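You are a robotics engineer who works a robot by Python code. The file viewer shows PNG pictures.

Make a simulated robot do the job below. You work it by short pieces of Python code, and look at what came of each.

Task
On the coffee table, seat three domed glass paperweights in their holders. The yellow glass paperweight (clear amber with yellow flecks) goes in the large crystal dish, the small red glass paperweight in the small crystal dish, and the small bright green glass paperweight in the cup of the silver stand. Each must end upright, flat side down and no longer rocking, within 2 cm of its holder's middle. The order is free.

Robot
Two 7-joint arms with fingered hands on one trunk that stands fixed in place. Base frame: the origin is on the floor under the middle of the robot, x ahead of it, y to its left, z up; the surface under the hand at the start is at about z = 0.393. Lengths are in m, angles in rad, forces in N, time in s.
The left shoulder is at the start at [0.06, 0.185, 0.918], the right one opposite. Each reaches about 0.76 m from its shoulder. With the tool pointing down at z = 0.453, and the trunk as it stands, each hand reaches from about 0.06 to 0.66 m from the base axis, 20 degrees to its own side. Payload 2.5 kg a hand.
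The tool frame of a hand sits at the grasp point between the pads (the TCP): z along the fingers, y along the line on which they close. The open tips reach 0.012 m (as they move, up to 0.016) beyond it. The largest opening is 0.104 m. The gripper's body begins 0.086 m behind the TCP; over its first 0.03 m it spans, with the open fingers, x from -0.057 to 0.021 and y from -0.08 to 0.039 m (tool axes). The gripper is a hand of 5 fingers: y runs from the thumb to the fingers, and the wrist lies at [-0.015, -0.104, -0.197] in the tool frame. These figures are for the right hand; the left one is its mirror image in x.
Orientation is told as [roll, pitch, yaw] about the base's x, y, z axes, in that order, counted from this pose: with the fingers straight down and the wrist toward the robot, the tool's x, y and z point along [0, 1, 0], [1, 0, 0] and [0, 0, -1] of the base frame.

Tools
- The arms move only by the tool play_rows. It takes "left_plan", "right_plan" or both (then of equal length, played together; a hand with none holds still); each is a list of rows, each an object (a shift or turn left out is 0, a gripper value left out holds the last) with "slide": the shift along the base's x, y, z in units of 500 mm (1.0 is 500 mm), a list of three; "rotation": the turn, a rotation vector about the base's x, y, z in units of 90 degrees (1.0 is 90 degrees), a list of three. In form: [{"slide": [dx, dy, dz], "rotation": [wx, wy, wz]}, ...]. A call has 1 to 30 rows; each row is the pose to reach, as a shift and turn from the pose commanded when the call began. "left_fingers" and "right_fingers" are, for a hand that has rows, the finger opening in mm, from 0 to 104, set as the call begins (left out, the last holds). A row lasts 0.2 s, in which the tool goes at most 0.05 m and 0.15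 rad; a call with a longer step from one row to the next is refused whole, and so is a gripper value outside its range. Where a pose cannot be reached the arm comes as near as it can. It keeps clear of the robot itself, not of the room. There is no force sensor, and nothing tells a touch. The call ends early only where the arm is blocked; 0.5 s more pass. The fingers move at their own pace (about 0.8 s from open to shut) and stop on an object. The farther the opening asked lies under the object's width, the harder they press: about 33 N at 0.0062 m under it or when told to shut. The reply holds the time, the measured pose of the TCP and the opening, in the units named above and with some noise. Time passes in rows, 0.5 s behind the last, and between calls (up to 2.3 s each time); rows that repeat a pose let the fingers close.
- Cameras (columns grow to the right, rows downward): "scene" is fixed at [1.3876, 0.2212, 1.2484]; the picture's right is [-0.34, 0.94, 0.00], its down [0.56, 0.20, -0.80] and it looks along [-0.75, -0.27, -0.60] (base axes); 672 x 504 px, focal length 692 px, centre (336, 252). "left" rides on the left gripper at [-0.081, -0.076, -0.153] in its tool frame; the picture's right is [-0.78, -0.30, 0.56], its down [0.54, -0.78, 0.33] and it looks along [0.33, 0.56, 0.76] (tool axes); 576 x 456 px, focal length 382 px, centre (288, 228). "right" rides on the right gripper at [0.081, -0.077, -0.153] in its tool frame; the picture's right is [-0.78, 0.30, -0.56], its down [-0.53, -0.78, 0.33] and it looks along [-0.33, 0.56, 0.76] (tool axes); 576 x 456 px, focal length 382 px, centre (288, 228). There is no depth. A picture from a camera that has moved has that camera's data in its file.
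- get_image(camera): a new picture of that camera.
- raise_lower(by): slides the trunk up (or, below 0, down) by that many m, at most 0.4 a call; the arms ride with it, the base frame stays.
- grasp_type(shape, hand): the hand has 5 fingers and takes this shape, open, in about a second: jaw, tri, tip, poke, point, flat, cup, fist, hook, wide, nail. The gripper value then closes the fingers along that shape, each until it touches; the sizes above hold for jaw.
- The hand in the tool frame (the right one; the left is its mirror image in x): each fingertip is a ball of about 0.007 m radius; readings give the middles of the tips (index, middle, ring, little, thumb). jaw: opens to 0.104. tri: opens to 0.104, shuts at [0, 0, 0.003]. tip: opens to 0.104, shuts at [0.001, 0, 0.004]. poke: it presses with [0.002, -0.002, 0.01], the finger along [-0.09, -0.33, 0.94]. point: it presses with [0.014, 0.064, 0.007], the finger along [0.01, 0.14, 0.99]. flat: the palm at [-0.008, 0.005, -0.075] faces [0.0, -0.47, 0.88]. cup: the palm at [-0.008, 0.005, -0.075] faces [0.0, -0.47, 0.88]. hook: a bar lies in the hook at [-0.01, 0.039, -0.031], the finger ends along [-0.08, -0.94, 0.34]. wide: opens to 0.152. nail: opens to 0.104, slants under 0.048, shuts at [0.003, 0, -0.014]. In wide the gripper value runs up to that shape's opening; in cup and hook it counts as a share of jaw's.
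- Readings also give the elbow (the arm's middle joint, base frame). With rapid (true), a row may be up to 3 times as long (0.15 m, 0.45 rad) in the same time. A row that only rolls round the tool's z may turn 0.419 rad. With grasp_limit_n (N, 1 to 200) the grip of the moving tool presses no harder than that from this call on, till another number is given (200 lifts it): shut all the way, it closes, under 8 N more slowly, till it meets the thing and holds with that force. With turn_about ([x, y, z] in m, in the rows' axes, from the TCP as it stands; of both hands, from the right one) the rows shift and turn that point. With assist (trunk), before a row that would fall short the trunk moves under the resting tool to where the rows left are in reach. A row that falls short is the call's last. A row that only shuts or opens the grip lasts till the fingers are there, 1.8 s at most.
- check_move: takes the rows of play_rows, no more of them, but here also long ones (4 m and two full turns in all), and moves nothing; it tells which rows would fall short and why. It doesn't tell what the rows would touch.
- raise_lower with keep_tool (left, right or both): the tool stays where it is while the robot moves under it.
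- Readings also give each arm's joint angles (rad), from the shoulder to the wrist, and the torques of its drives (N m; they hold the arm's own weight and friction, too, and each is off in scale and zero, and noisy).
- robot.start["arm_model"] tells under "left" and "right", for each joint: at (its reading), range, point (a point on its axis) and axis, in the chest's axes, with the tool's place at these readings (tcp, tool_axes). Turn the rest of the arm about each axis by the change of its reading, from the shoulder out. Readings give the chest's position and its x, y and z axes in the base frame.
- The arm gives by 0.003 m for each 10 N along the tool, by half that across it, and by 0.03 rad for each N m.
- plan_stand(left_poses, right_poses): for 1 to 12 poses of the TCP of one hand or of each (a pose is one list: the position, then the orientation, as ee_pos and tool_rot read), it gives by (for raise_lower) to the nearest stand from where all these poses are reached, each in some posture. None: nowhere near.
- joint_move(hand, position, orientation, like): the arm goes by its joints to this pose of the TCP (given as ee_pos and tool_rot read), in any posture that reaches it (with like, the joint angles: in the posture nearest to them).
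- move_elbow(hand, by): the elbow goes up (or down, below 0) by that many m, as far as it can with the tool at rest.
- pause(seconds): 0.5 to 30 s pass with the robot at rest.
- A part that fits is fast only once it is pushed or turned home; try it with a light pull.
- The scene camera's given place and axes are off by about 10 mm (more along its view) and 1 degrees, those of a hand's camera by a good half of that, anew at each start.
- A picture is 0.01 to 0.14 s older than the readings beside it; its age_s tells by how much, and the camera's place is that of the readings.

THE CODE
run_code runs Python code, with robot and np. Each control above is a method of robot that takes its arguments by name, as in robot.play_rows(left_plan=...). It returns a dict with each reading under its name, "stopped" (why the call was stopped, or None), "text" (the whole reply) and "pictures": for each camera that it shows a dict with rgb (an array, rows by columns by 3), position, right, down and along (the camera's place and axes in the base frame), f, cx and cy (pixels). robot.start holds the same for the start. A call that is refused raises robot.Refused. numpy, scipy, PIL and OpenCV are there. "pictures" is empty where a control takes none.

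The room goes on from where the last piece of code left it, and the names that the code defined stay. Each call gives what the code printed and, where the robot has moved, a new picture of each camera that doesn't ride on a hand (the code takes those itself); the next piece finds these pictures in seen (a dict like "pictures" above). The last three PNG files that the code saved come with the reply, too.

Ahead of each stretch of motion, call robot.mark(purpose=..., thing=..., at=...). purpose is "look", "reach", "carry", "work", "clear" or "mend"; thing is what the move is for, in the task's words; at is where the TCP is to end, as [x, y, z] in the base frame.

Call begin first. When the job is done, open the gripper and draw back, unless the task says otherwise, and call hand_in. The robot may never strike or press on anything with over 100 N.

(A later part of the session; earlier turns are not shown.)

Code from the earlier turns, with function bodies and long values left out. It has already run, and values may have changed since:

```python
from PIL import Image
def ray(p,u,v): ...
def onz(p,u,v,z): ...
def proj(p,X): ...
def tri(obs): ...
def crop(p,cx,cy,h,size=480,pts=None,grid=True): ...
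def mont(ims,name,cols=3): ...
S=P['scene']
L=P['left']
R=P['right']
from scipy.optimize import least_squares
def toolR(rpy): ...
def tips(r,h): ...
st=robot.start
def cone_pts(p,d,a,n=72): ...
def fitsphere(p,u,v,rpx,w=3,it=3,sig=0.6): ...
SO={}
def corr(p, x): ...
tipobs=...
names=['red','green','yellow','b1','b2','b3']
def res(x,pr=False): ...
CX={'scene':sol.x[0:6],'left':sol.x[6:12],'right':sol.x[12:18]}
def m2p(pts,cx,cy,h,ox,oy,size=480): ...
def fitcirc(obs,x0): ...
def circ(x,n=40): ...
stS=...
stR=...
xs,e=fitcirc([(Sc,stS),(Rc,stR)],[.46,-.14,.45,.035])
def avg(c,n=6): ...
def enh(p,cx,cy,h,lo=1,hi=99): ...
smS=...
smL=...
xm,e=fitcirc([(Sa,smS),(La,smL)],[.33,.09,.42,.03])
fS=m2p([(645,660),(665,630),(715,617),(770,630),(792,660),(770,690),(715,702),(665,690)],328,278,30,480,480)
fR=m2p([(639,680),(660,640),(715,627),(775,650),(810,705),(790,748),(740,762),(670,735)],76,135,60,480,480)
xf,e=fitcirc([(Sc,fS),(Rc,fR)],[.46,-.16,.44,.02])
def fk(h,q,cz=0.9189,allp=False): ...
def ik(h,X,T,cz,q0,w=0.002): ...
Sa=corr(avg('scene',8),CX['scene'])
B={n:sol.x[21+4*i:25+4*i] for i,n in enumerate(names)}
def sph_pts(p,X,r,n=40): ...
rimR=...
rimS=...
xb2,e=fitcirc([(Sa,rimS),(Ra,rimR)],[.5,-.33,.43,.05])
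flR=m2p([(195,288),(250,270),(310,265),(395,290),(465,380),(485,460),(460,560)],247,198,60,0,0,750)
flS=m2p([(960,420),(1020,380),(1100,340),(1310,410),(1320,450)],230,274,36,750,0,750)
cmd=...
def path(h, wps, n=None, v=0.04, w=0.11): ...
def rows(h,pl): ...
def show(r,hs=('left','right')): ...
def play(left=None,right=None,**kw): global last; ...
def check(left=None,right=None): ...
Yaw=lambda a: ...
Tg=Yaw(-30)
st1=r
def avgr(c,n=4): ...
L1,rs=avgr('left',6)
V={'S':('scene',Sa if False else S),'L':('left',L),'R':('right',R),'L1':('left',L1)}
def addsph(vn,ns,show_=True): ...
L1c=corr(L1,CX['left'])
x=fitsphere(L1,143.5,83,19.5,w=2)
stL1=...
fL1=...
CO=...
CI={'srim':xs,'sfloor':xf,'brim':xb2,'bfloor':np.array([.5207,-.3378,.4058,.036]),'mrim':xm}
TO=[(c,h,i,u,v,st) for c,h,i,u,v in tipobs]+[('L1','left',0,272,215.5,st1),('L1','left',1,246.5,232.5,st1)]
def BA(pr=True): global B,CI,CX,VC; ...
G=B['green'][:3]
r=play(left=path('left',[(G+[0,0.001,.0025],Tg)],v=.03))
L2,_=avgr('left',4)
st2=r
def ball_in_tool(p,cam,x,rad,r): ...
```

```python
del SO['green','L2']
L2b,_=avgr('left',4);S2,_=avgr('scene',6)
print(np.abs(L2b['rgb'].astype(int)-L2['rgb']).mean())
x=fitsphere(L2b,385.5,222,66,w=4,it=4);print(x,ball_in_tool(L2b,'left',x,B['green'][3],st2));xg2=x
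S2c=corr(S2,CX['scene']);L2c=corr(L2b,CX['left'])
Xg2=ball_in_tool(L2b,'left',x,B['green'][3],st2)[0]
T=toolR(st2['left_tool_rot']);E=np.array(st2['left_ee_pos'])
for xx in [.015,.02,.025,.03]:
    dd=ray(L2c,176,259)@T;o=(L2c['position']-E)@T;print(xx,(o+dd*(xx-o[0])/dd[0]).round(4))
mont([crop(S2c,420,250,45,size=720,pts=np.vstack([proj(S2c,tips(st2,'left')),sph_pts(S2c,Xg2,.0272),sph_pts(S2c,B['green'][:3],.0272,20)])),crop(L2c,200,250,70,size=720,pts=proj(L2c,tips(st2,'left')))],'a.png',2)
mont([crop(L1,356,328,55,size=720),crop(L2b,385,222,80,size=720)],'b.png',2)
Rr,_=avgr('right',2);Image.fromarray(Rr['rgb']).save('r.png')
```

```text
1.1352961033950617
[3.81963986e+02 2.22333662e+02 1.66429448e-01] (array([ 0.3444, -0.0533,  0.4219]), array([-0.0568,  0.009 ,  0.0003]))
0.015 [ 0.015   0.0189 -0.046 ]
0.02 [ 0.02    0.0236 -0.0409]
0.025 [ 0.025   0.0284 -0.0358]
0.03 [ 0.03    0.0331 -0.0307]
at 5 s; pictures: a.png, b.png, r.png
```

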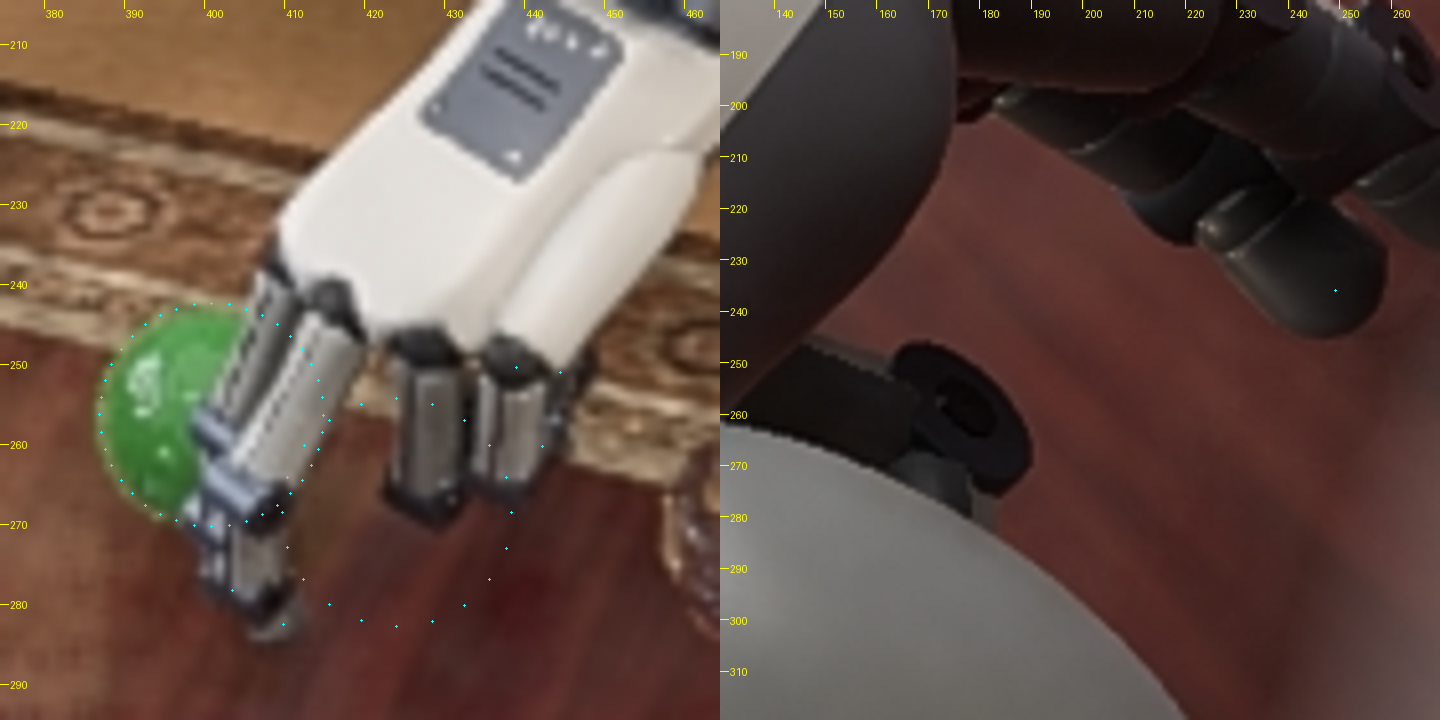

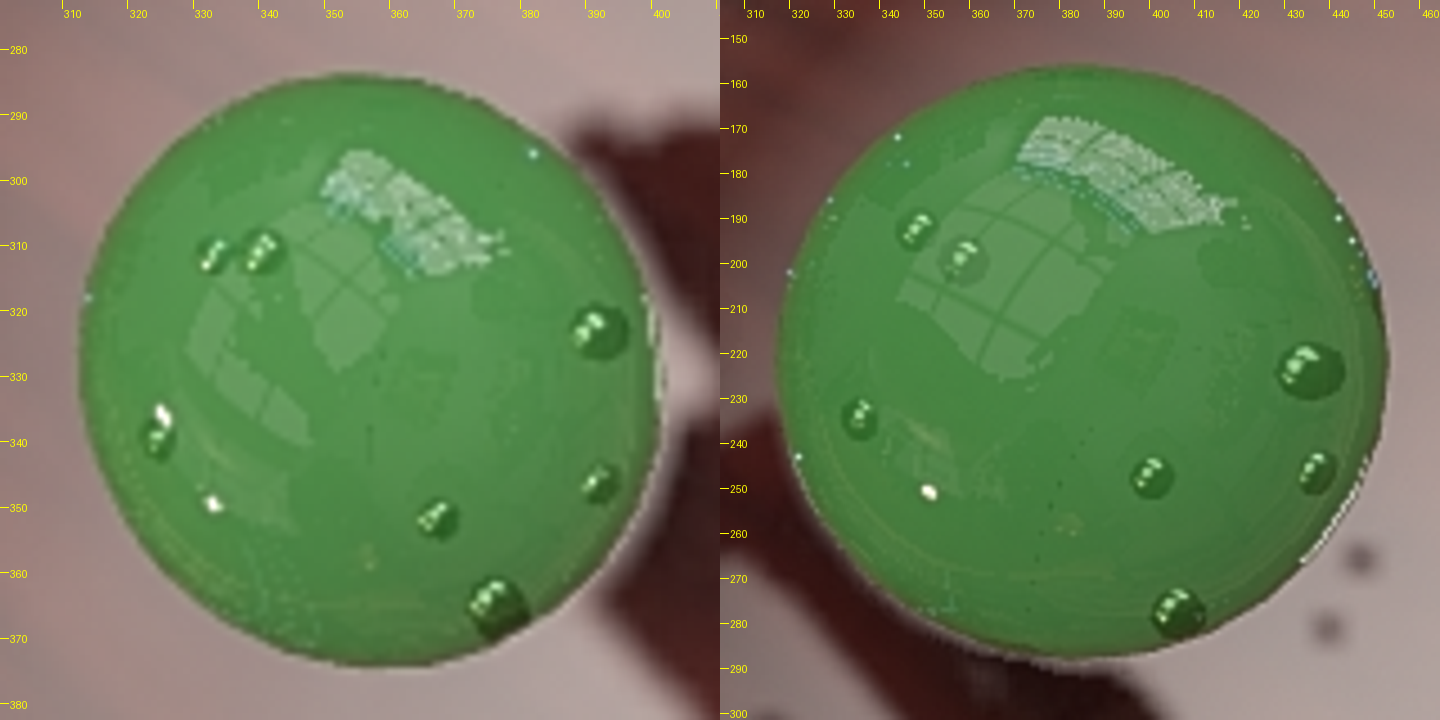

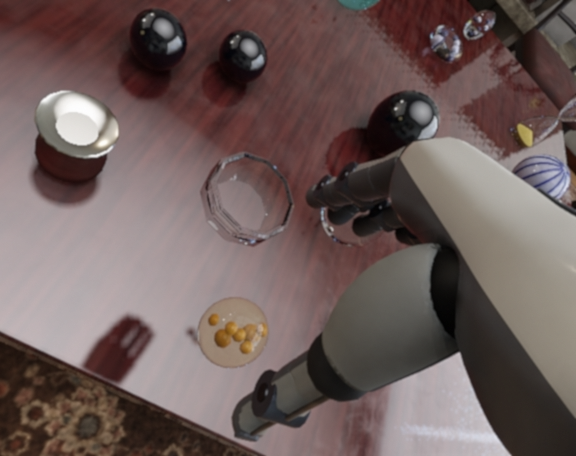

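```python
b1_=m2p([(213,255),(263,252),(158,438),(438,519),(601,484),(600,332)],356,328,55,0,0,720)
b2_=m2p([(915,230),(964,259),(860,418),(1152,478),(1318,473),(1311,371)],385,222,80,720,0,720)
pa=dict(VC['L1']);pa['position']=pa['position']-B['green'][:3]
pb=dict(L2c);pb['position']=pb['position']-Xg2
for a_,b_ in zip(b1_,b2_):
    X,e=tri([(pa,*a_),(pb,*b_)]);print(X.round(4),round(np.linalg.norm(X),4),np.round(e,1).tolist())
G2=np.array([Xg2[0],Xg2[1],G[2]])
robot.mark(purpose='mend',thing='small bright green glass paperweight',at=[float(G2[0]),float(G2[1]),.4237])
pl=path('left',[(G2+[0,0.0005,.003],Tg)],v=.025);print(np.array([p[0] for p in pl]).round(4))
r=play(left=pl)
L3,_=avgr('left',4);st3=r
Image.fromarray(L3['rgb']).resize((1152,912),Image.LANCZOS).save('l.png')
```

```text
[ 0.0101 -0.002   0.0178] 0.0206 [[-0.1, -0.0], [0.1, 0.0]]
[ 0.0117 -0.0035  0.0065] 0.0138 [[0.1, 0.0], [-0.1, -0.0]]
[0.0059 0.0148 0.0158] 0.0224 [[0.1, 0.0], [-0.1, -0.0]]
[-0.0162  0.0063  0.0062] 0.0184 [[-0.5, -0.2], [0.8, 0.2]]
[-0.0211 -0.0028 -0.0108] 0.0239 [[-0.0, -0.0], [0.0, 0.0]]
[-0.0096 -0.0135 -0.0233] 0.0286 [[1.1, 0.5], [-1.6, -0.6]]
[[ 0.3627 -0.003   0.4237]
 [ 0.3595 -0.0119  0.4238]
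 [ 0.3541 -0.0266  0.424 ]
 [ 0.3487 -0.0412  0.4241]
 [ 0.3455 -0.0499  0.4242]
 [ 0.3444 -0.0528  0.4242]]
t 6.1 stopped None chest [0.0002, 0.0002, 0.919]
left [0.3443, -0.0541, 0.4231] [-0.002, 0.005, -0.522] err mm [-0.1 -1.3 -1.1] w 0.0809 elbow [0.093, 0.2115, 0.6495]
   q [0.086, 0.147, -0.892, 1.59, -0.105, -0.937, 0.454] tau [5.12, -2.87, 0.96, 4.26, -0.16, 0.63, 0.08]
   tips [[-0.0078, 0.0473, 0.0041], [0.009, 0.0468, 0.0037], [0.0251, -0.0067, -0.0557], [0.0375, -0.0076, -0.0614], [-0.0002, -0.0481, 0.0038]]
at 6 s; pictures: scene, l.png
```

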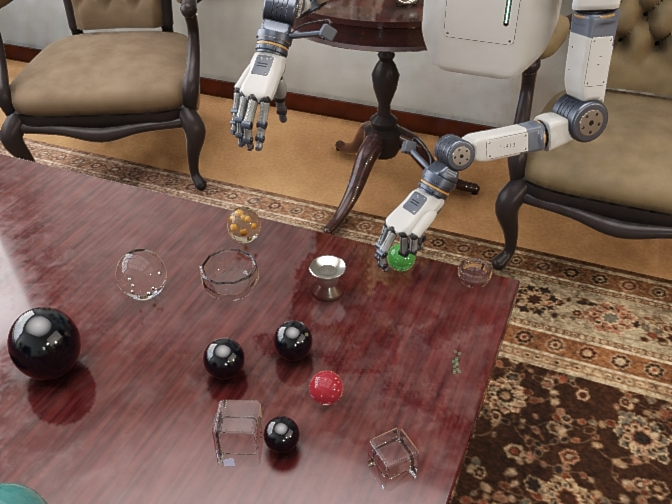

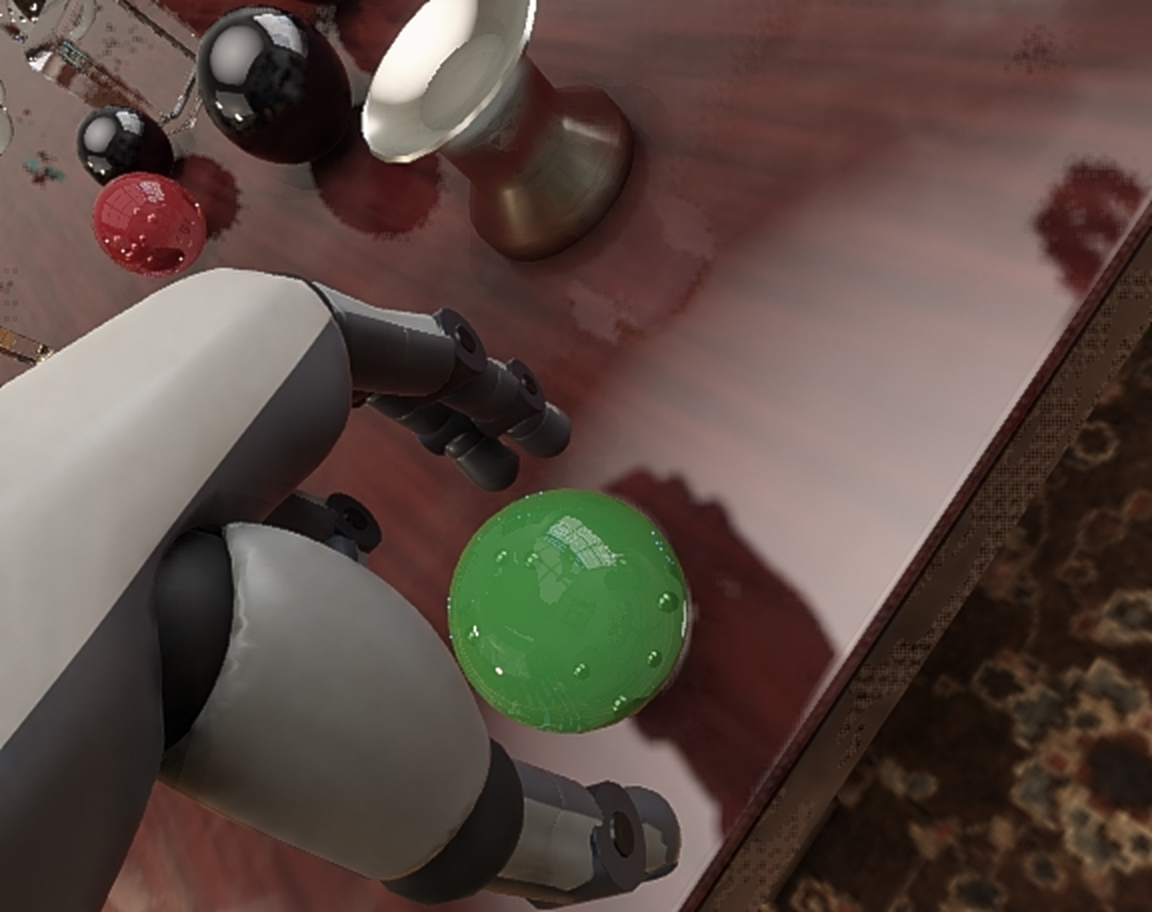

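```python
x=fitsphere(L3,284,305,60,w=4,it=4);xg3=x;Xw,Xt=ball_in_tool(L3,'left',x,B['green'][3],st3);print(x,Xw,Xt)
if abs(Xt[0])<.003 and abs(Xt[1])<.003:
    robot.mark(purpose='reach',thing='small bright green glass paperweight',at=[float(v) for v in cmd['left'][0]])
    r=play(left=[tuple(cmd['left'])],left_fingers=0,grasp_limit_n=15)
    L4,_=avgr('left',4);st4=r
    x=fitsphere(L4,284,305,60,w=4,it=4);xg4=x;print(x,ball_in_tool(L4,'left',x,B['green'][3],st4))
    Image.fromarray(L4['rgb']).resize((1152,912),Image.LANCZOS).save('l.png')
```

```text
[2.83851443e+02 3.03097848e+02 1.53366235e-01] [ 0.3449 -0.0543  0.4218] [0.0001 0.0006 0.0012]
t 8.8 stopped None chest [0.0003, 0.0002, 0.919]
left [0.3445, -0.0537, 0.4231] [-0.002, 0.003, -0.522] err mm [ 0.1 -0.9 -1.1] w 0.045 elbow [0.093, 0.2115, 0.6495]
   q [0.086, 0.148, -0.89, 1.592, -0.105, -0.937, 0.452] tau [5.36, -3.08, 1.1, 4.92, -0.22, 0.93, 0.1]
   tips [[-0.0098, 0.0278, 0.0039], [0.0079, 0.0292, 0.0042], [0.0244, -0.0054, -0.0641], [0.0366, -0.0057, -0.0694], [-0.0001, -0.0319, 0.0034]]
[2.84985941e+02 3.07023497e+02 1.54108163e-01] (array([ 0.3433, -0.0527,  0.4227]), array([ 0.0002, -0.0015,  0.0004]))
at 9 s; pictures: scene, l.png
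```

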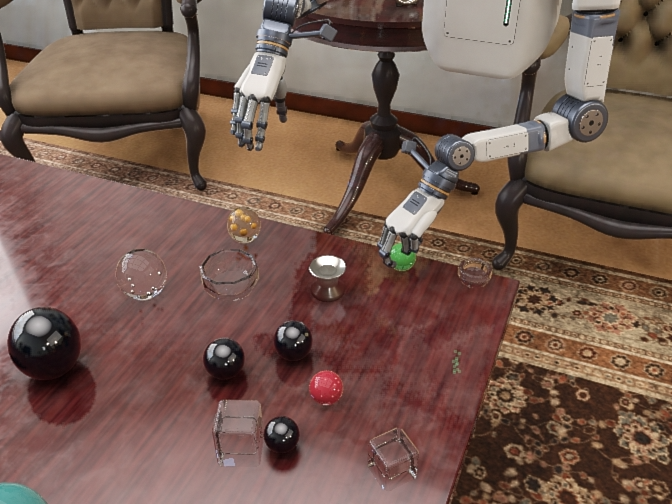

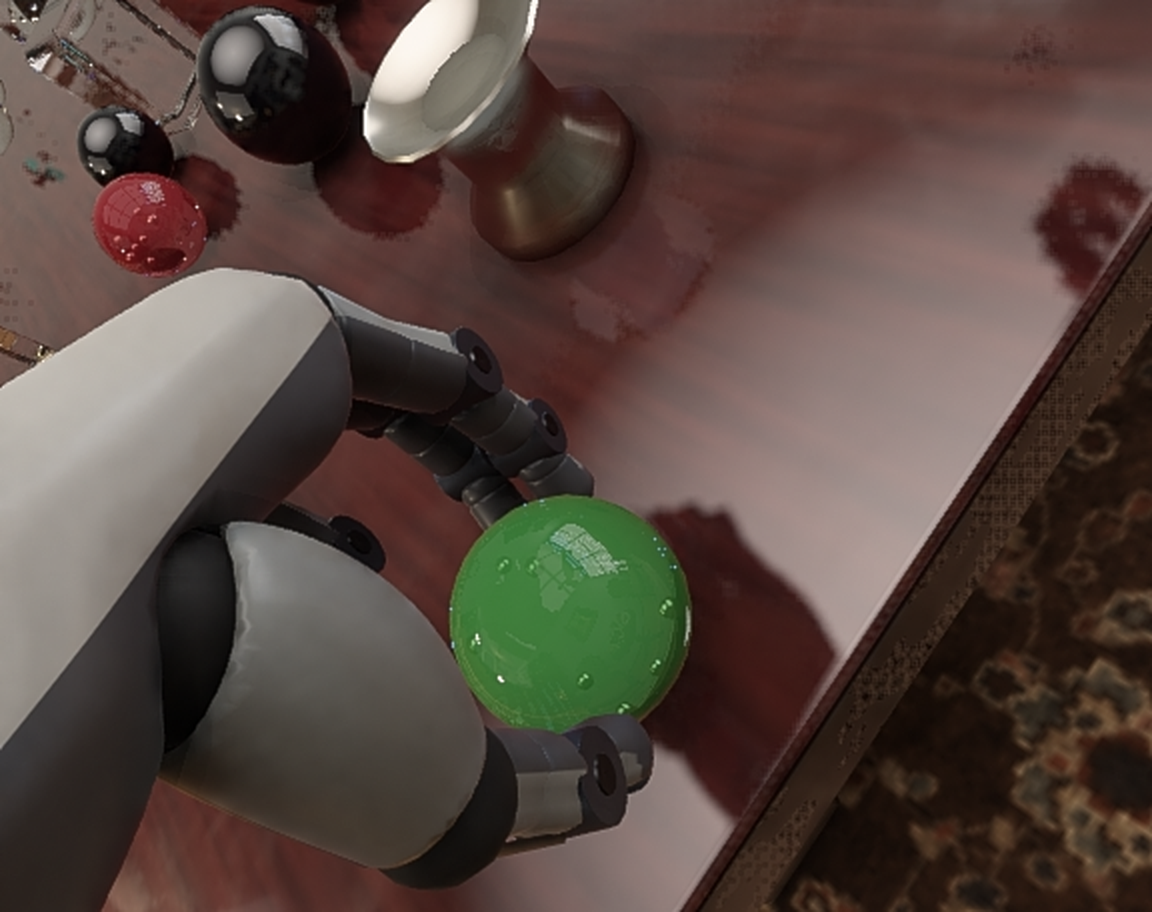

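```python
Ts=Yaw(-40);cup=CI['sfloor'][:3].copy()
Pc=cup-Ts@np.array([0.0002,-0.0015,0]);Pc[2]=.4242+.052
robot.mark(purpose='carry',thing='small bright green glass paperweight',at=[float(v) for v in Pc])
X0=cmd['left'][0]
mid=X0+.4*(Pc-X0);mid[2]=.507
pl=path('left',[(X0+[.003,-.003,.04],Tg),(mid,Yaw(-34)),(Pc+[0,0,.028],Ts)],v=.03)
print(np.array([p[0] for p in pl]).round(3))
r=play(left=pl)
L5,_=avgr('left',4);st5=r;S5,_=avgr('scene',4)
x=fitsphere(L5,284,305,60,w=4,it=4);xg5=x;print(x,ball_in_tool(L5,'left',x,B['green'][3],st5))
Image.fromarray(L5['rgb']).resize((1152,912),Image.LANCZOS).save('l.png')
L5c=corr(L5,CX['left']);S5c=corr(S5,CX['scene'])
mont([crop(L5c,315,320,100,size=720,pts=np.vstack([proj(L5c,circ(CI['srim'])),proj(L5c,circ(CI['sfloor']))])),crop(S5c,328,262,45,size=720,pts=proj(S5c,circ(CI['srim'])))],'a.png',2)
```

```text
[[ 0.344 -0.053  0.429]
 [ 0.345 -0.053  0.442]
 [ 0.347 -0.056  0.465]
 [ 0.359 -0.066  0.486]
 [ 0.376 -0.081  0.501]
 [ 0.395 -0.098  0.507]
 [ 0.415 -0.116  0.507]
 [ 0.435 -0.134  0.506]
 [ 0.452 -0.149  0.505]
 [ 0.462 -0.158  0.505]
 [ 0.465 -0.161  0.504]]
t 11.4 stopped None chest [0.0003, 0.0002, 0.9186]
left [0.4668, -0.1611, 0.5039] [0.0, 0.002, -0.696] err mm [ 1.9 -0.2 -0.3] w 0.0445 elbow [0.2469, 0.1292, 0.7307]
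   q [0.749, -0.145, -1.129, 1.026, 0.382, -0.918, 0.384] tau [10.18, -5.18, 3.22, 4.07, -0.23, 1.05, 0.11]
   tips [[-0.0098, 0.0278, 0.0039], [0.0079, 0.0292, 0.0042], [0.0251, -0.0038, -0.0653], [0.0378, -0.0055, -0.0713], [-0.0001, -0.0319, 0.0034]]
[2.85354865e+02 3.06416827e+02 1.53426543e-01] (array([ 0.4664, -0.1605,  0.5025]), array([ 0.0002, -0.0007,  0.0014]))
at 11 s; pictures: scene, l.png, a.png
```

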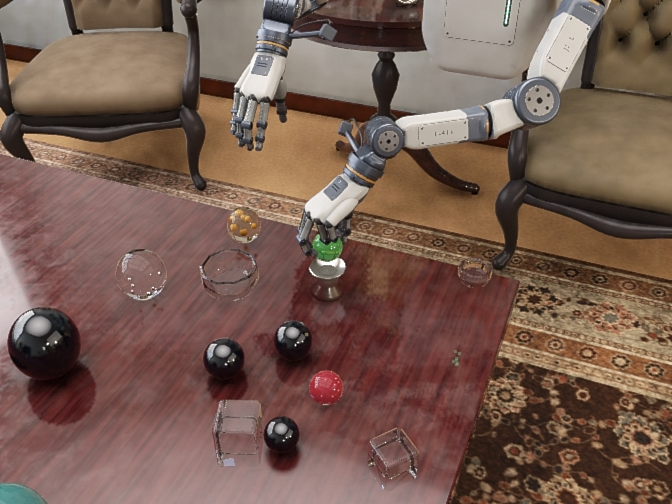

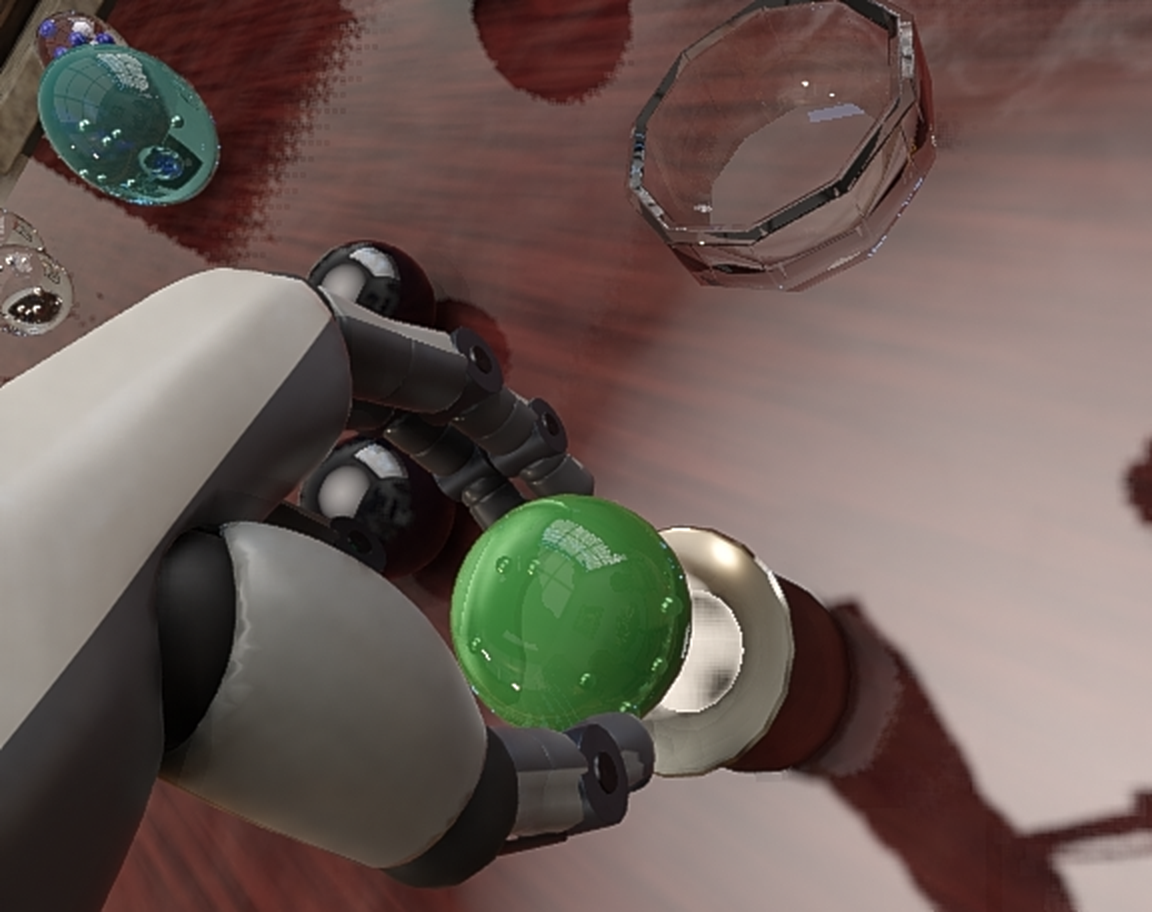

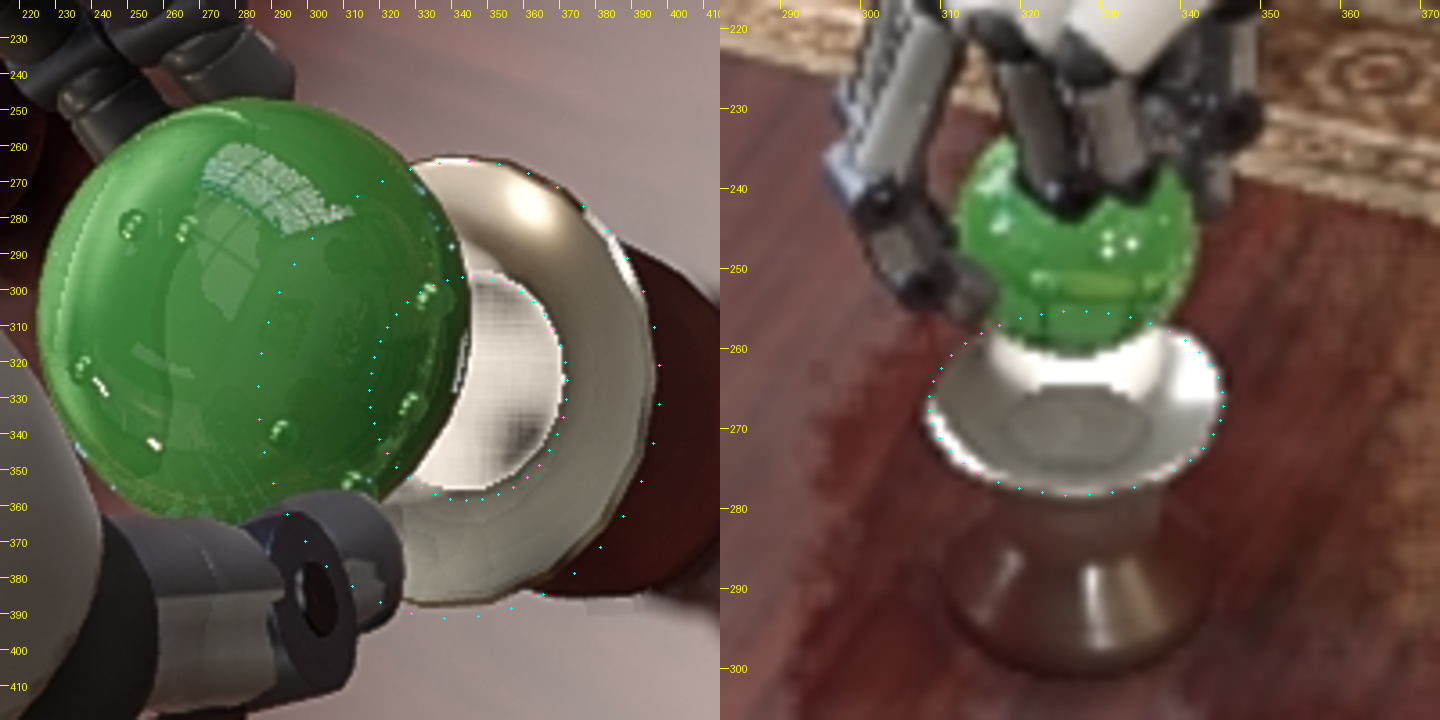

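```python
V['L2']=('left',L2b);V['L3']=('left',L3);V['L5']=('left',L5);V['S2']=('scene',S2)
names.append('green2');B['green2']=np.array([*Xg2,.0272]);SO['green2','L2']=xg2;SO['green2','L3']=xg3
SO['red','L2']=fitsphere(L2b,106,71.5,28,w=2);SO['red','L3']=fitsphere(L3,74.5,111.5,27,w=2)
stL5=m2p([(455,156),(510,164),(560,186),(603,222),(634,268),(651,320),(657,372),(648,435),(628,482),(595,528),(553,567),(505,593),(455,605),(415,605)],315,320,100,0,0,720)
fL5=m2p([(475,271),(505,278),(532,298),(553,330),(564,370),(558,412),(538,450),(508,477),(465,491),(430,487)],315,320,100,0,0,720)
CO['srim'].append(('L5',stL5));CO['sfloor'].append(('L5',fL5))
BA()
mont([crop(L5,390,70,85,size=1190,pts=np.vstack([proj(VC['L5'],circ(CI['brim'])),proj(VC['L5'],circ(CI['bfloor']))]))],'a.png',1)
print(ball_in_tool(L5,'left',xg5,B['green'][3],st5),ball_in_tool(L3,'left',xg3,B['green'][3],st3))
mont([crop(L3,275,65,70,size=720),crop(L1,375,90,70,size=720)],'b.png',2)
```

```text
red [ 0.7091 -0.0632  0.4224] 0.0267 bottom 0.3957
   green [ 0.3638 -0.001   0.4206] 0.0274 bottom 0.3932
   yellow [ 0.3742 -0.3831  0.4318] 0.035 bottom 0.3968
b1 S [-0.61 -0.45] 0.48
b1 R [-0.26  0.19] 0.62
   b1 [ 0.6397 -0.1519  0.4282] 0.0327 bottom 0.3954
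   b2 [ 0.7169 -0.2408  0.4272] 0.0327 bottom 0.3946
   b3 [ 0.8161 -0.09    0.4218] 0.0258 bottom 0.3961
   green2 [ 0.3454 -0.0534  0.4208] 0.0276 bottom 0.3932
   srim [ 0.4649 -0.1606  0.4544  0.0339] [0.6, 1.1, 0.7, 0.7]
   sfloor [ 0.4647 -0.1602  0.4468  0.0171] [0.5, 0.3, 0.6, 0.2]
   brim [ 0.5204 -0.3367  0.4461  0.0504] [0.8, 0.9]
   bfloor [ 0.5209 -0.3371  0.407   0.0358] [0.7, 0.8]
   mrim [0.3295 0.0878 0.4224 0.0257] [1.3, 0.9]
[ 0.0048 -0.0049 -0.0024 -0.0143 -0.0242 -0.0123  0.0026  0.0002  0.0112
 -0.0015 -0.0065 -0.0082 -0.0012  0.0043 -0.0018 -0.0038 -0.0124 -0.0069
  0.0009  0.0003 -0.0023] 36.2
(array([ 0.4663, -0.1601,  0.5026]), array([ 0.0005, -0.001 ,  0.0013])) (array([ 0.3447, -0.0539,  0.422 ]), array([0.0004, 0.0003, 0.0011]))
at 11 s; pictures: a.png, b.png
```

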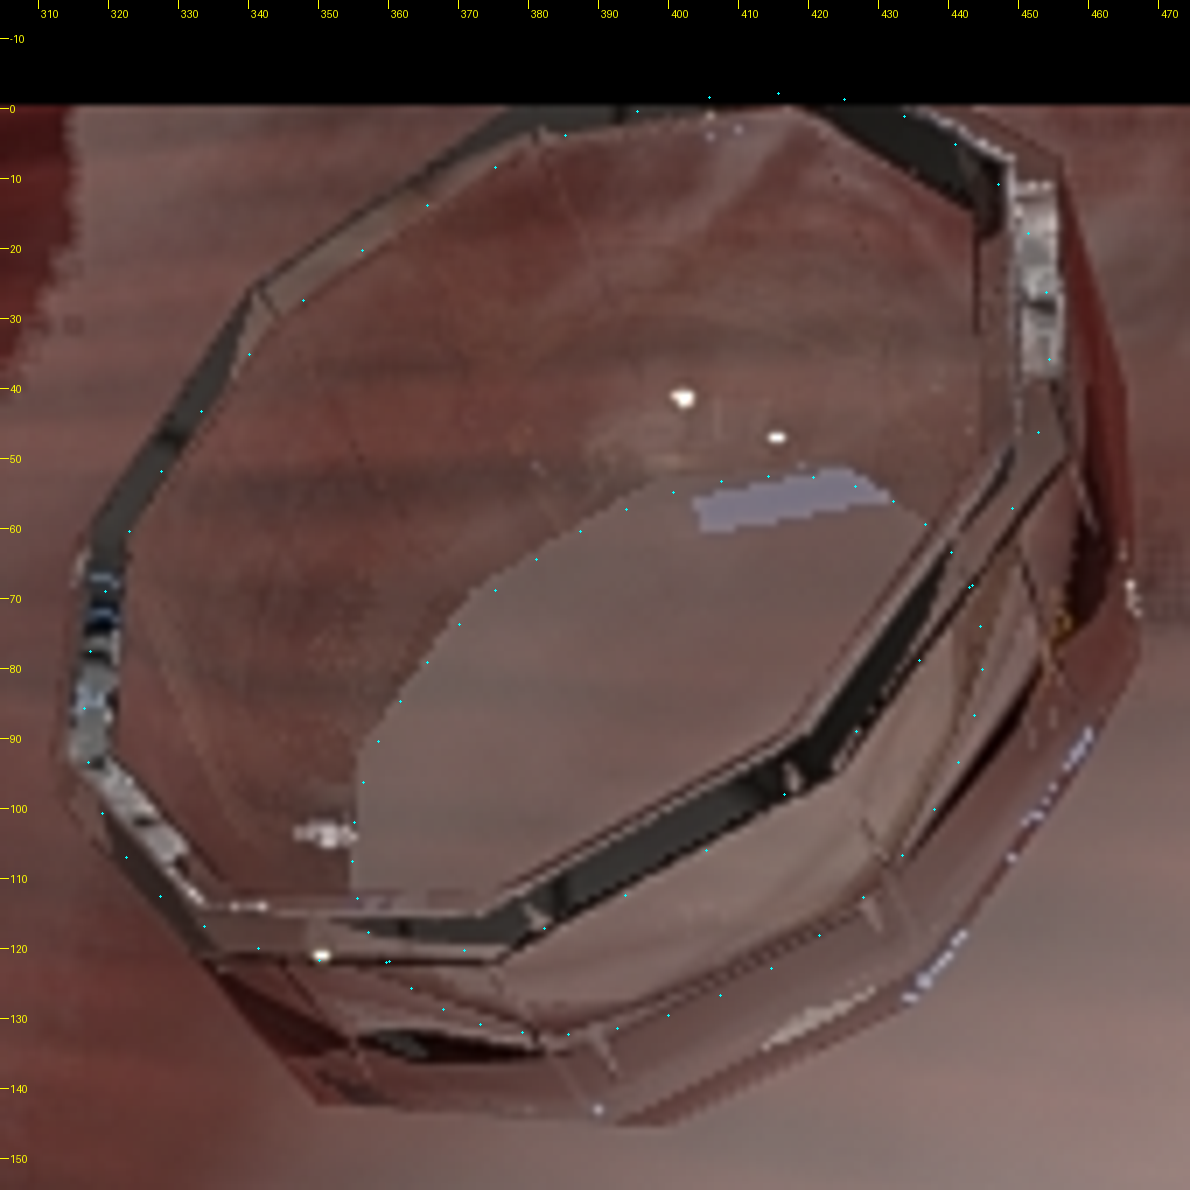

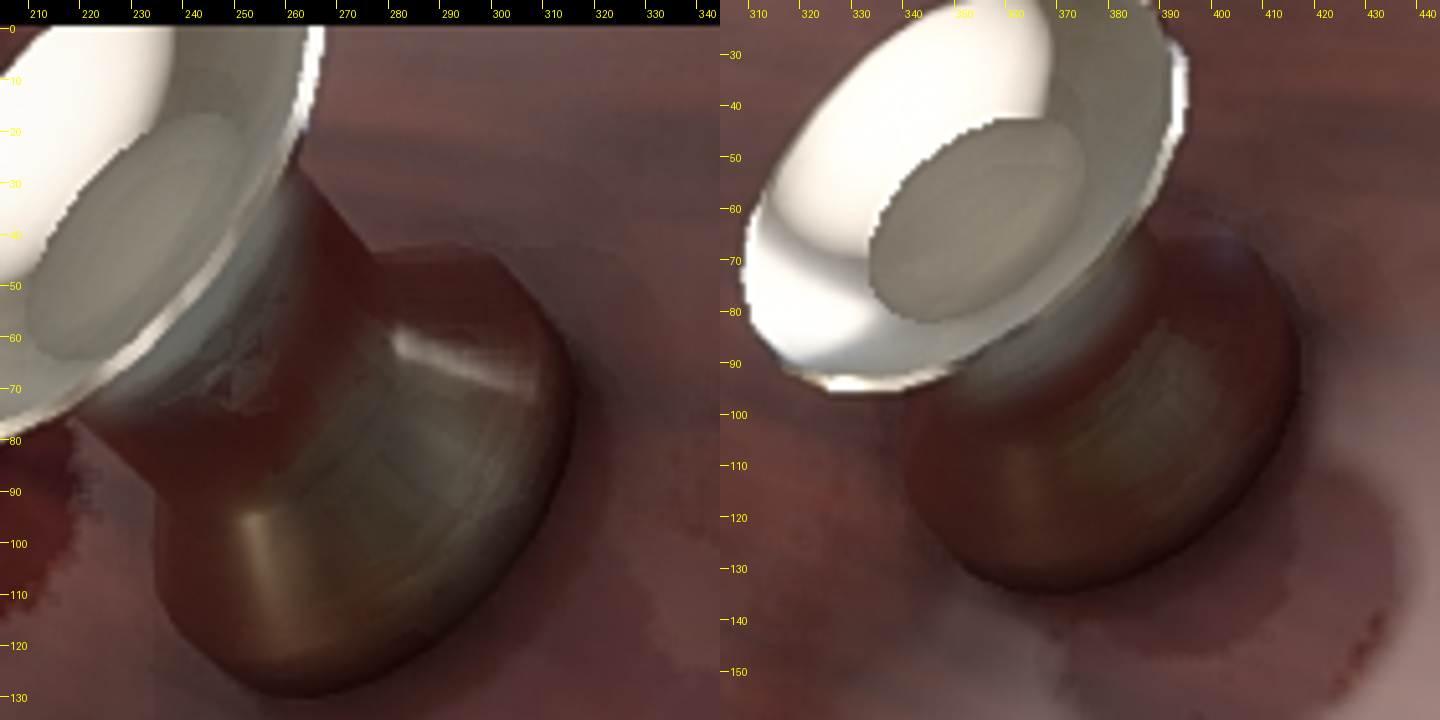

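```python
baL3=m2p([(200,655),(250,688),(310,698),(400,670),(480,610),(545,520),(575,430),(572,370)],275,65,70,0,0,720)
baL1=m2p([(960,560),(1010,585),(1070,594),(1150,570),(1230,515),(1285,440),(1302,370),(1292,310)],375,90,70,720,0,720)
baL5=[(423.5,320),(421,345),(412,365),(400,379),(420,302)]
print(fitcirc([(VC['L3'],baL3),(VC['L1'],baL1)],[.465,-.16,.395,.03]))
for z in [.391,.393,.395,.397]:
    print(z,np.round([np.linalg.norm(onz(VC['L3'],u,v,z)[:2]-CI['sfloor'][:2])*1000 for u,v in baL3],1),np.round([np.linalg.norm(onz(VC['L1'],u,v,z)[:2]-CI['sfloor'][:2])*1000 for u,v in baL1],1))
Pc=CI['sfloor'][:3]-Ts@np.array([0.0005,-0.001,0])-[.0007,0,0];Pc[2]=.4752
X0=cmd['left'][0]
pl=[(X0+(Pc-X0)*f_,Ts) for f_ in [.2,.5,.75,.9,.97,1]]
r=play(left=pl)
L6,_=avgr('left',4);st6=r
x=fitsphere(L6,284,305,60,w=4,it=4);xg6=x;print(x,ball_in_tool(L6,'left',x,B['green'][3],st6))
L6c=corr(L6,CX['left'])
mont([crop(L5,315,320,100,size=720),crop(L6c,315,320,100,size=720,pts=np.vstack([proj(L6c,circ(CI['srim'])),proj(L6c,circ(CI['sfloor']))]))],'a.png',2)
```

```text
(array([ 0.46372114, -0.16039206,  0.39734566,  0.03190191]), array([ 1.8, -0.7, -0.5,  0.2,  0.8,  0.4,  0.1, -0.3, -0.5, -1. ,  0. ,
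       -0.1,  0.1, -0. , -0.5, -0.2]))
0.391 [36.  30.8 28.  26.  25.8 26.7 28.9 31.1] [30.9 28.6 28.1 27.3 27.8 29.2 30.7 33. ]
0.393 [34.7 30.7 29.  28.  28.1 28.6 30.  31.3] [30.8 29.2 29.3 28.9 29.4 30.3 31.1 32.7]
0.395 [33.7 30.8 30.1 30.1 30.5 30.7 31.2 31.7] [30.8 29.9 30.6 30.5 30.9 31.4 31.7 32.6]
0.397 [32.8 31.1 31.5 32.2 32.9 32.8 32.6 32.3] [31.  30.8 31.9 32.1 32.5 32.6 32.3 32.5]
t 13.8 stopped None chest [0.0003, 0.0002, 0.9187]
left [0.4652, -0.1607, 0.4743] [0.0, 0.002, -0.696] err mm [ 0.8  0.5 -0.9] w 0.0439 elbow [0.2571, 0.1276, 0.7383]
   q [0.824, -0.141, -1.351, 0.908, 0.487, -0.766, 0.513] tau [9.57, -4.53, 3.28, 3.07, -0.16, 1.0, 0.05]
   tips [[-0.0079, 0.0279, 0.0039], [0.0086, 0.029, 0.004], [0.0251, -0.0038, -0.0653], [0.0378, -0.0055, -0.0713], [-0.0011, -0.0326, 0.0023]]
[2.85680886e+02 3.06121262e+02 1.53327658e-01] (array([ 0.463 , -0.1606,  0.4718]), array([-0.0013, -0.0017,  0.0025]))
at 14 s; pictures: scene, a.png
```

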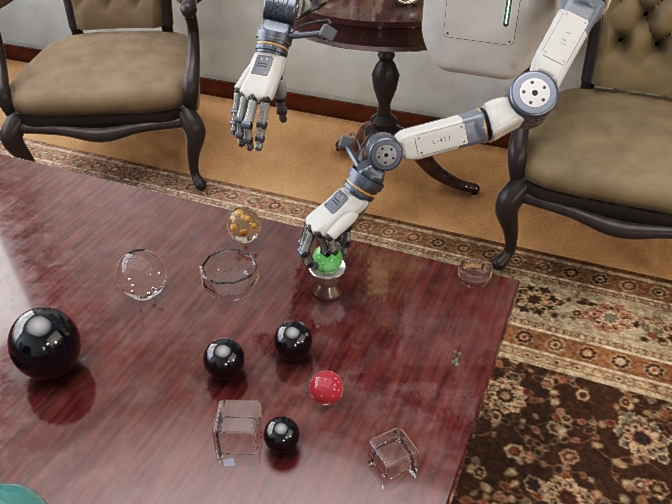

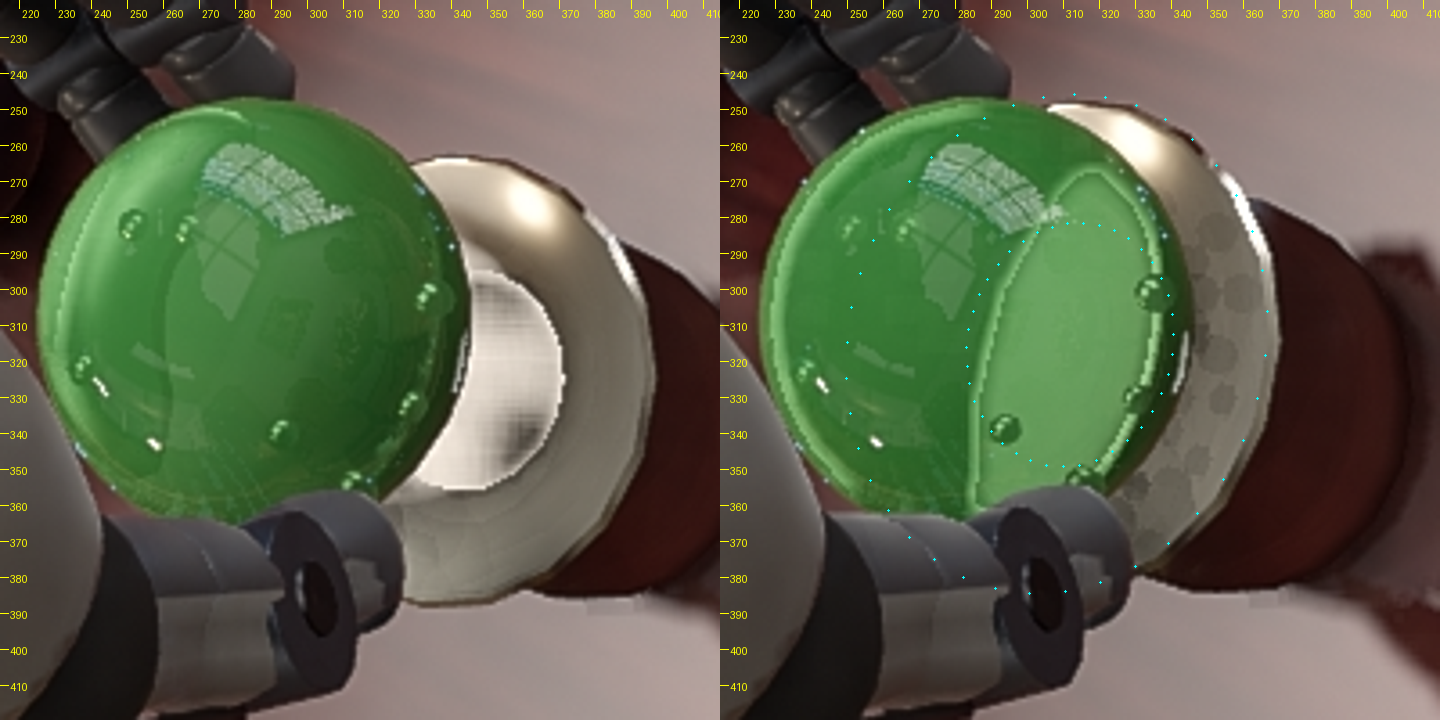

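```python
Sx=VC['S']
print('left chair leg',onz(Sx,500,266,0).round(2),'right chair legs',onz(Sx,200,188,0).round(2),onz(Sx,25,165,0).round(2),'pedestal feet',onz(Sx,328,232,0).round(2),onz(Sx,475,193,0).round(2))
robot.mark(purpose='clear',thing='small bright green glass paperweight',at=[.25,.31,.70])
r=play(left=[tuple(cmd['left'])],left_fingers=76)
L7,_=avgr('left',4);st7=r
x=fitsphere(L7,284,305,60,w=4,it=4);print(x,ball_in_tool(L7,'left',x,B['green'][3],st7))
mont([crop(L6,315,320,100,size=720),crop(L7,315,320,100,size=720)],'a.png',2)
X0=cmd['left'][0]
plA=path('left',[(X0+[-.002,.002,.05],Ts),(X0+[-.04,.05,.085],Yaw(-30)),([.335,.03,.57],Yaw(-3))])
check(left=plA+[(np.array([.25,.31,.70]),Yaw(20))])
```

```text
left chair leg [-0.24  0.09  0.  ] right chair legs [-0.3  -0.94  0.  ] [-0.21 -1.6   0.  ] pedestal feet [-0.22 -0.44  0.  ] [-0.6  -0.07  0.  ]
t 15.3 stopped None chest [0.0002, 0.0002, 0.9187]
left [0.4653, -0.1607, 0.4743] [0.0, 0.002, -0.696] err mm [ 0.9  0.5 -0.9] w 0.0767 elbow [0.2571, 0.1276, 0.7383]
   q [0.824, -0.141, -1.351, 0.906, 0.487, -0.766, 0.513] tau [9.27, -3.57, 2.89, 2.78, -0.2, 0.66, 0.11]
   tips [[-0.0089, 0.0451, 0.0045], [0.0089, 0.045, 0.0035], [0.0247, -0.0067, -0.0575], [0.037, -0.0081, -0.0632], [-0.0003, -0.046, 0.0028]]
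[2.86830951e+02 3.06264082e+02 1.51598257e-01] (array([ 0.4638, -0.1606,  0.4698]), array([-0.0009, -0.0012,  0.0045]))
left hand would fall short: row 12 (row 12: joint 4 at its end (1 is at the shoulder); short by 0.237 m and 0.279 rad; the last pose is in reach with the trunk moved by 0.15 m; with assist the robot looks for a place from which the rows are in reach)
left fingertips at the last pose, as now bent (base frame): [[0.295, 0.317, 0.696], [0.289, 0.334, 0.696], [0.235, 0.331, 0.757], [0.23, 0.342, 0.763], [0.207, 0.294, 0.697]]
at 15 s; pictures: scene, a.png
```

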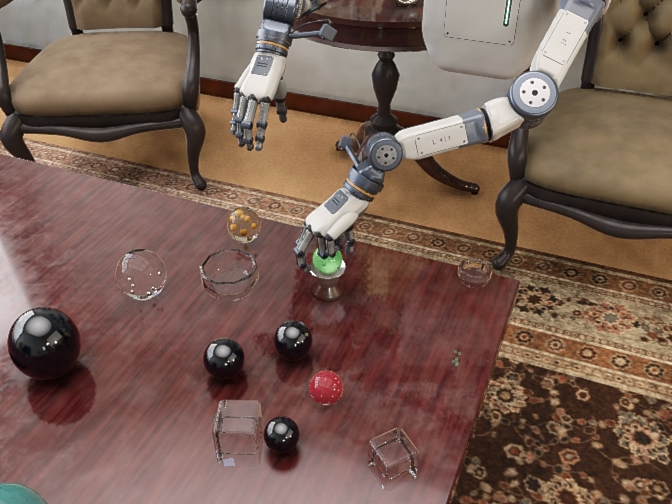

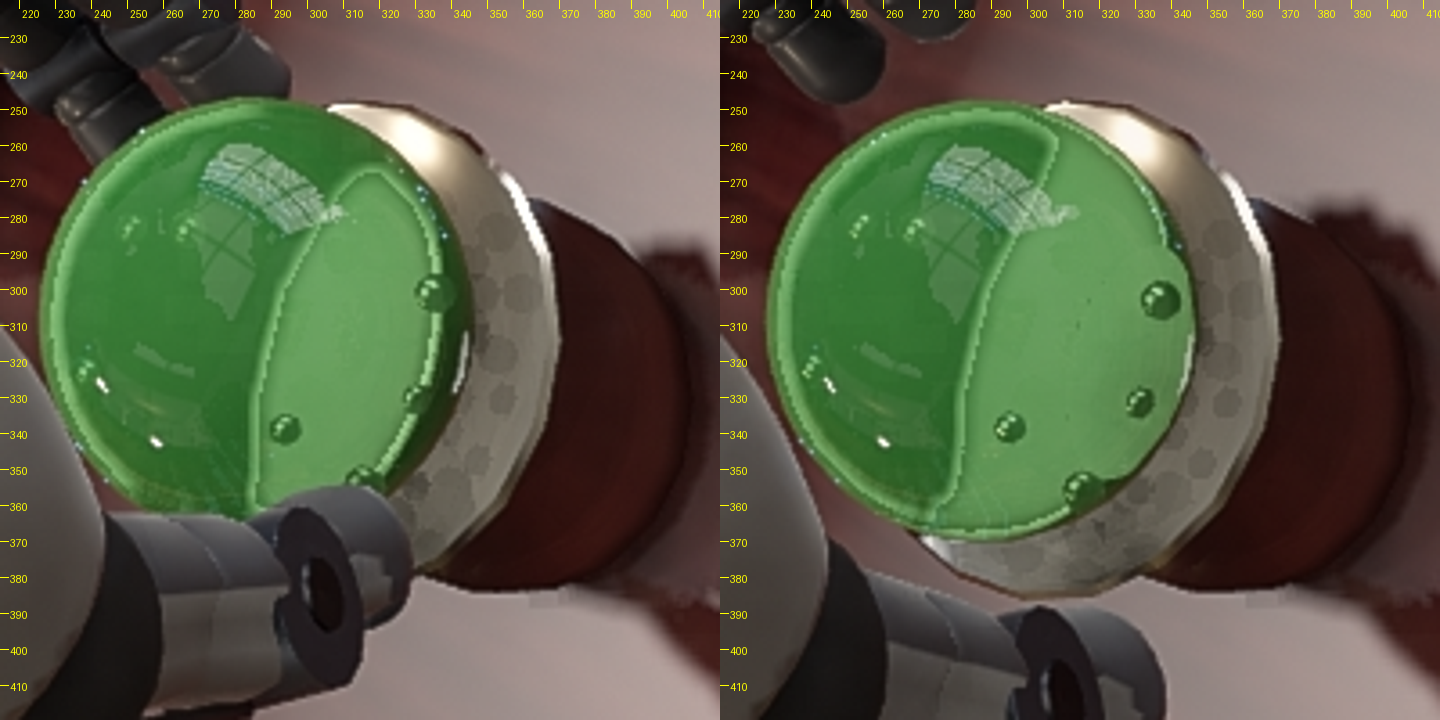

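```python
check(left=plA+[(np.array([.37,.32,.67]),Yaw(12))])
robot.mark(purpose='clear',thing='small bright green glass paperweight',at=[.37,.32,.67])
r=play(left=plA)
L8,_=avgr('left',8);st8=r;S8,_=avgr('scene',6)
L8c=corr(L8,CX['left']);c=proj(L8c,CI['mrim'][:3]).round().astype(int);print(c)
Image.fromarray(L8['rgb']).resize((1152,912),Image.LANCZOS).save('l.png')
mont([crop(enh(L8c,c[0],c[1],40,2,98),c[0],c[1],55,size=1100,pts=proj(L8c,circ(CI['mrim'])))],'a.png',1)
```

```text
every row is in reach
left fingertips at the last pose, as now bent (base frame): [[0.416, 0.321, 0.666], [0.412, 0.338, 0.666], [0.358, 0.343, 0.727], [0.354, 0.355, 0.733], [0.325, 0.31, 0.667]]
t 18.0 stopped None chest [0.0002, 0.0002, 0.9192]
left [0.3344, 0.0298, 0.5687] [-0.001, 0.0, -0.053] err mm [-0.6 -0.2 -1.3] w 0.0767 elbow [0.2127, 0.3099, 0.7348]
   q [0.689, 0.55, -1.422, 2.246, 0.126, -1.672, 1.419] tau [6.07, 0.23, 3.26, 3.06, -0.79, 0.25, 0.06]
   tips [[-0.0089, 0.0451, 0.0045], [0.0089, 0.045, 0.0035], [0.0254, -0.0072, -0.0557], [0.0358, -0.0082, -0.0615], [-0.0003, -0.046, 0.0028]]
[334 382]
at 18 s; pictures: scene, l.png, a.png
```

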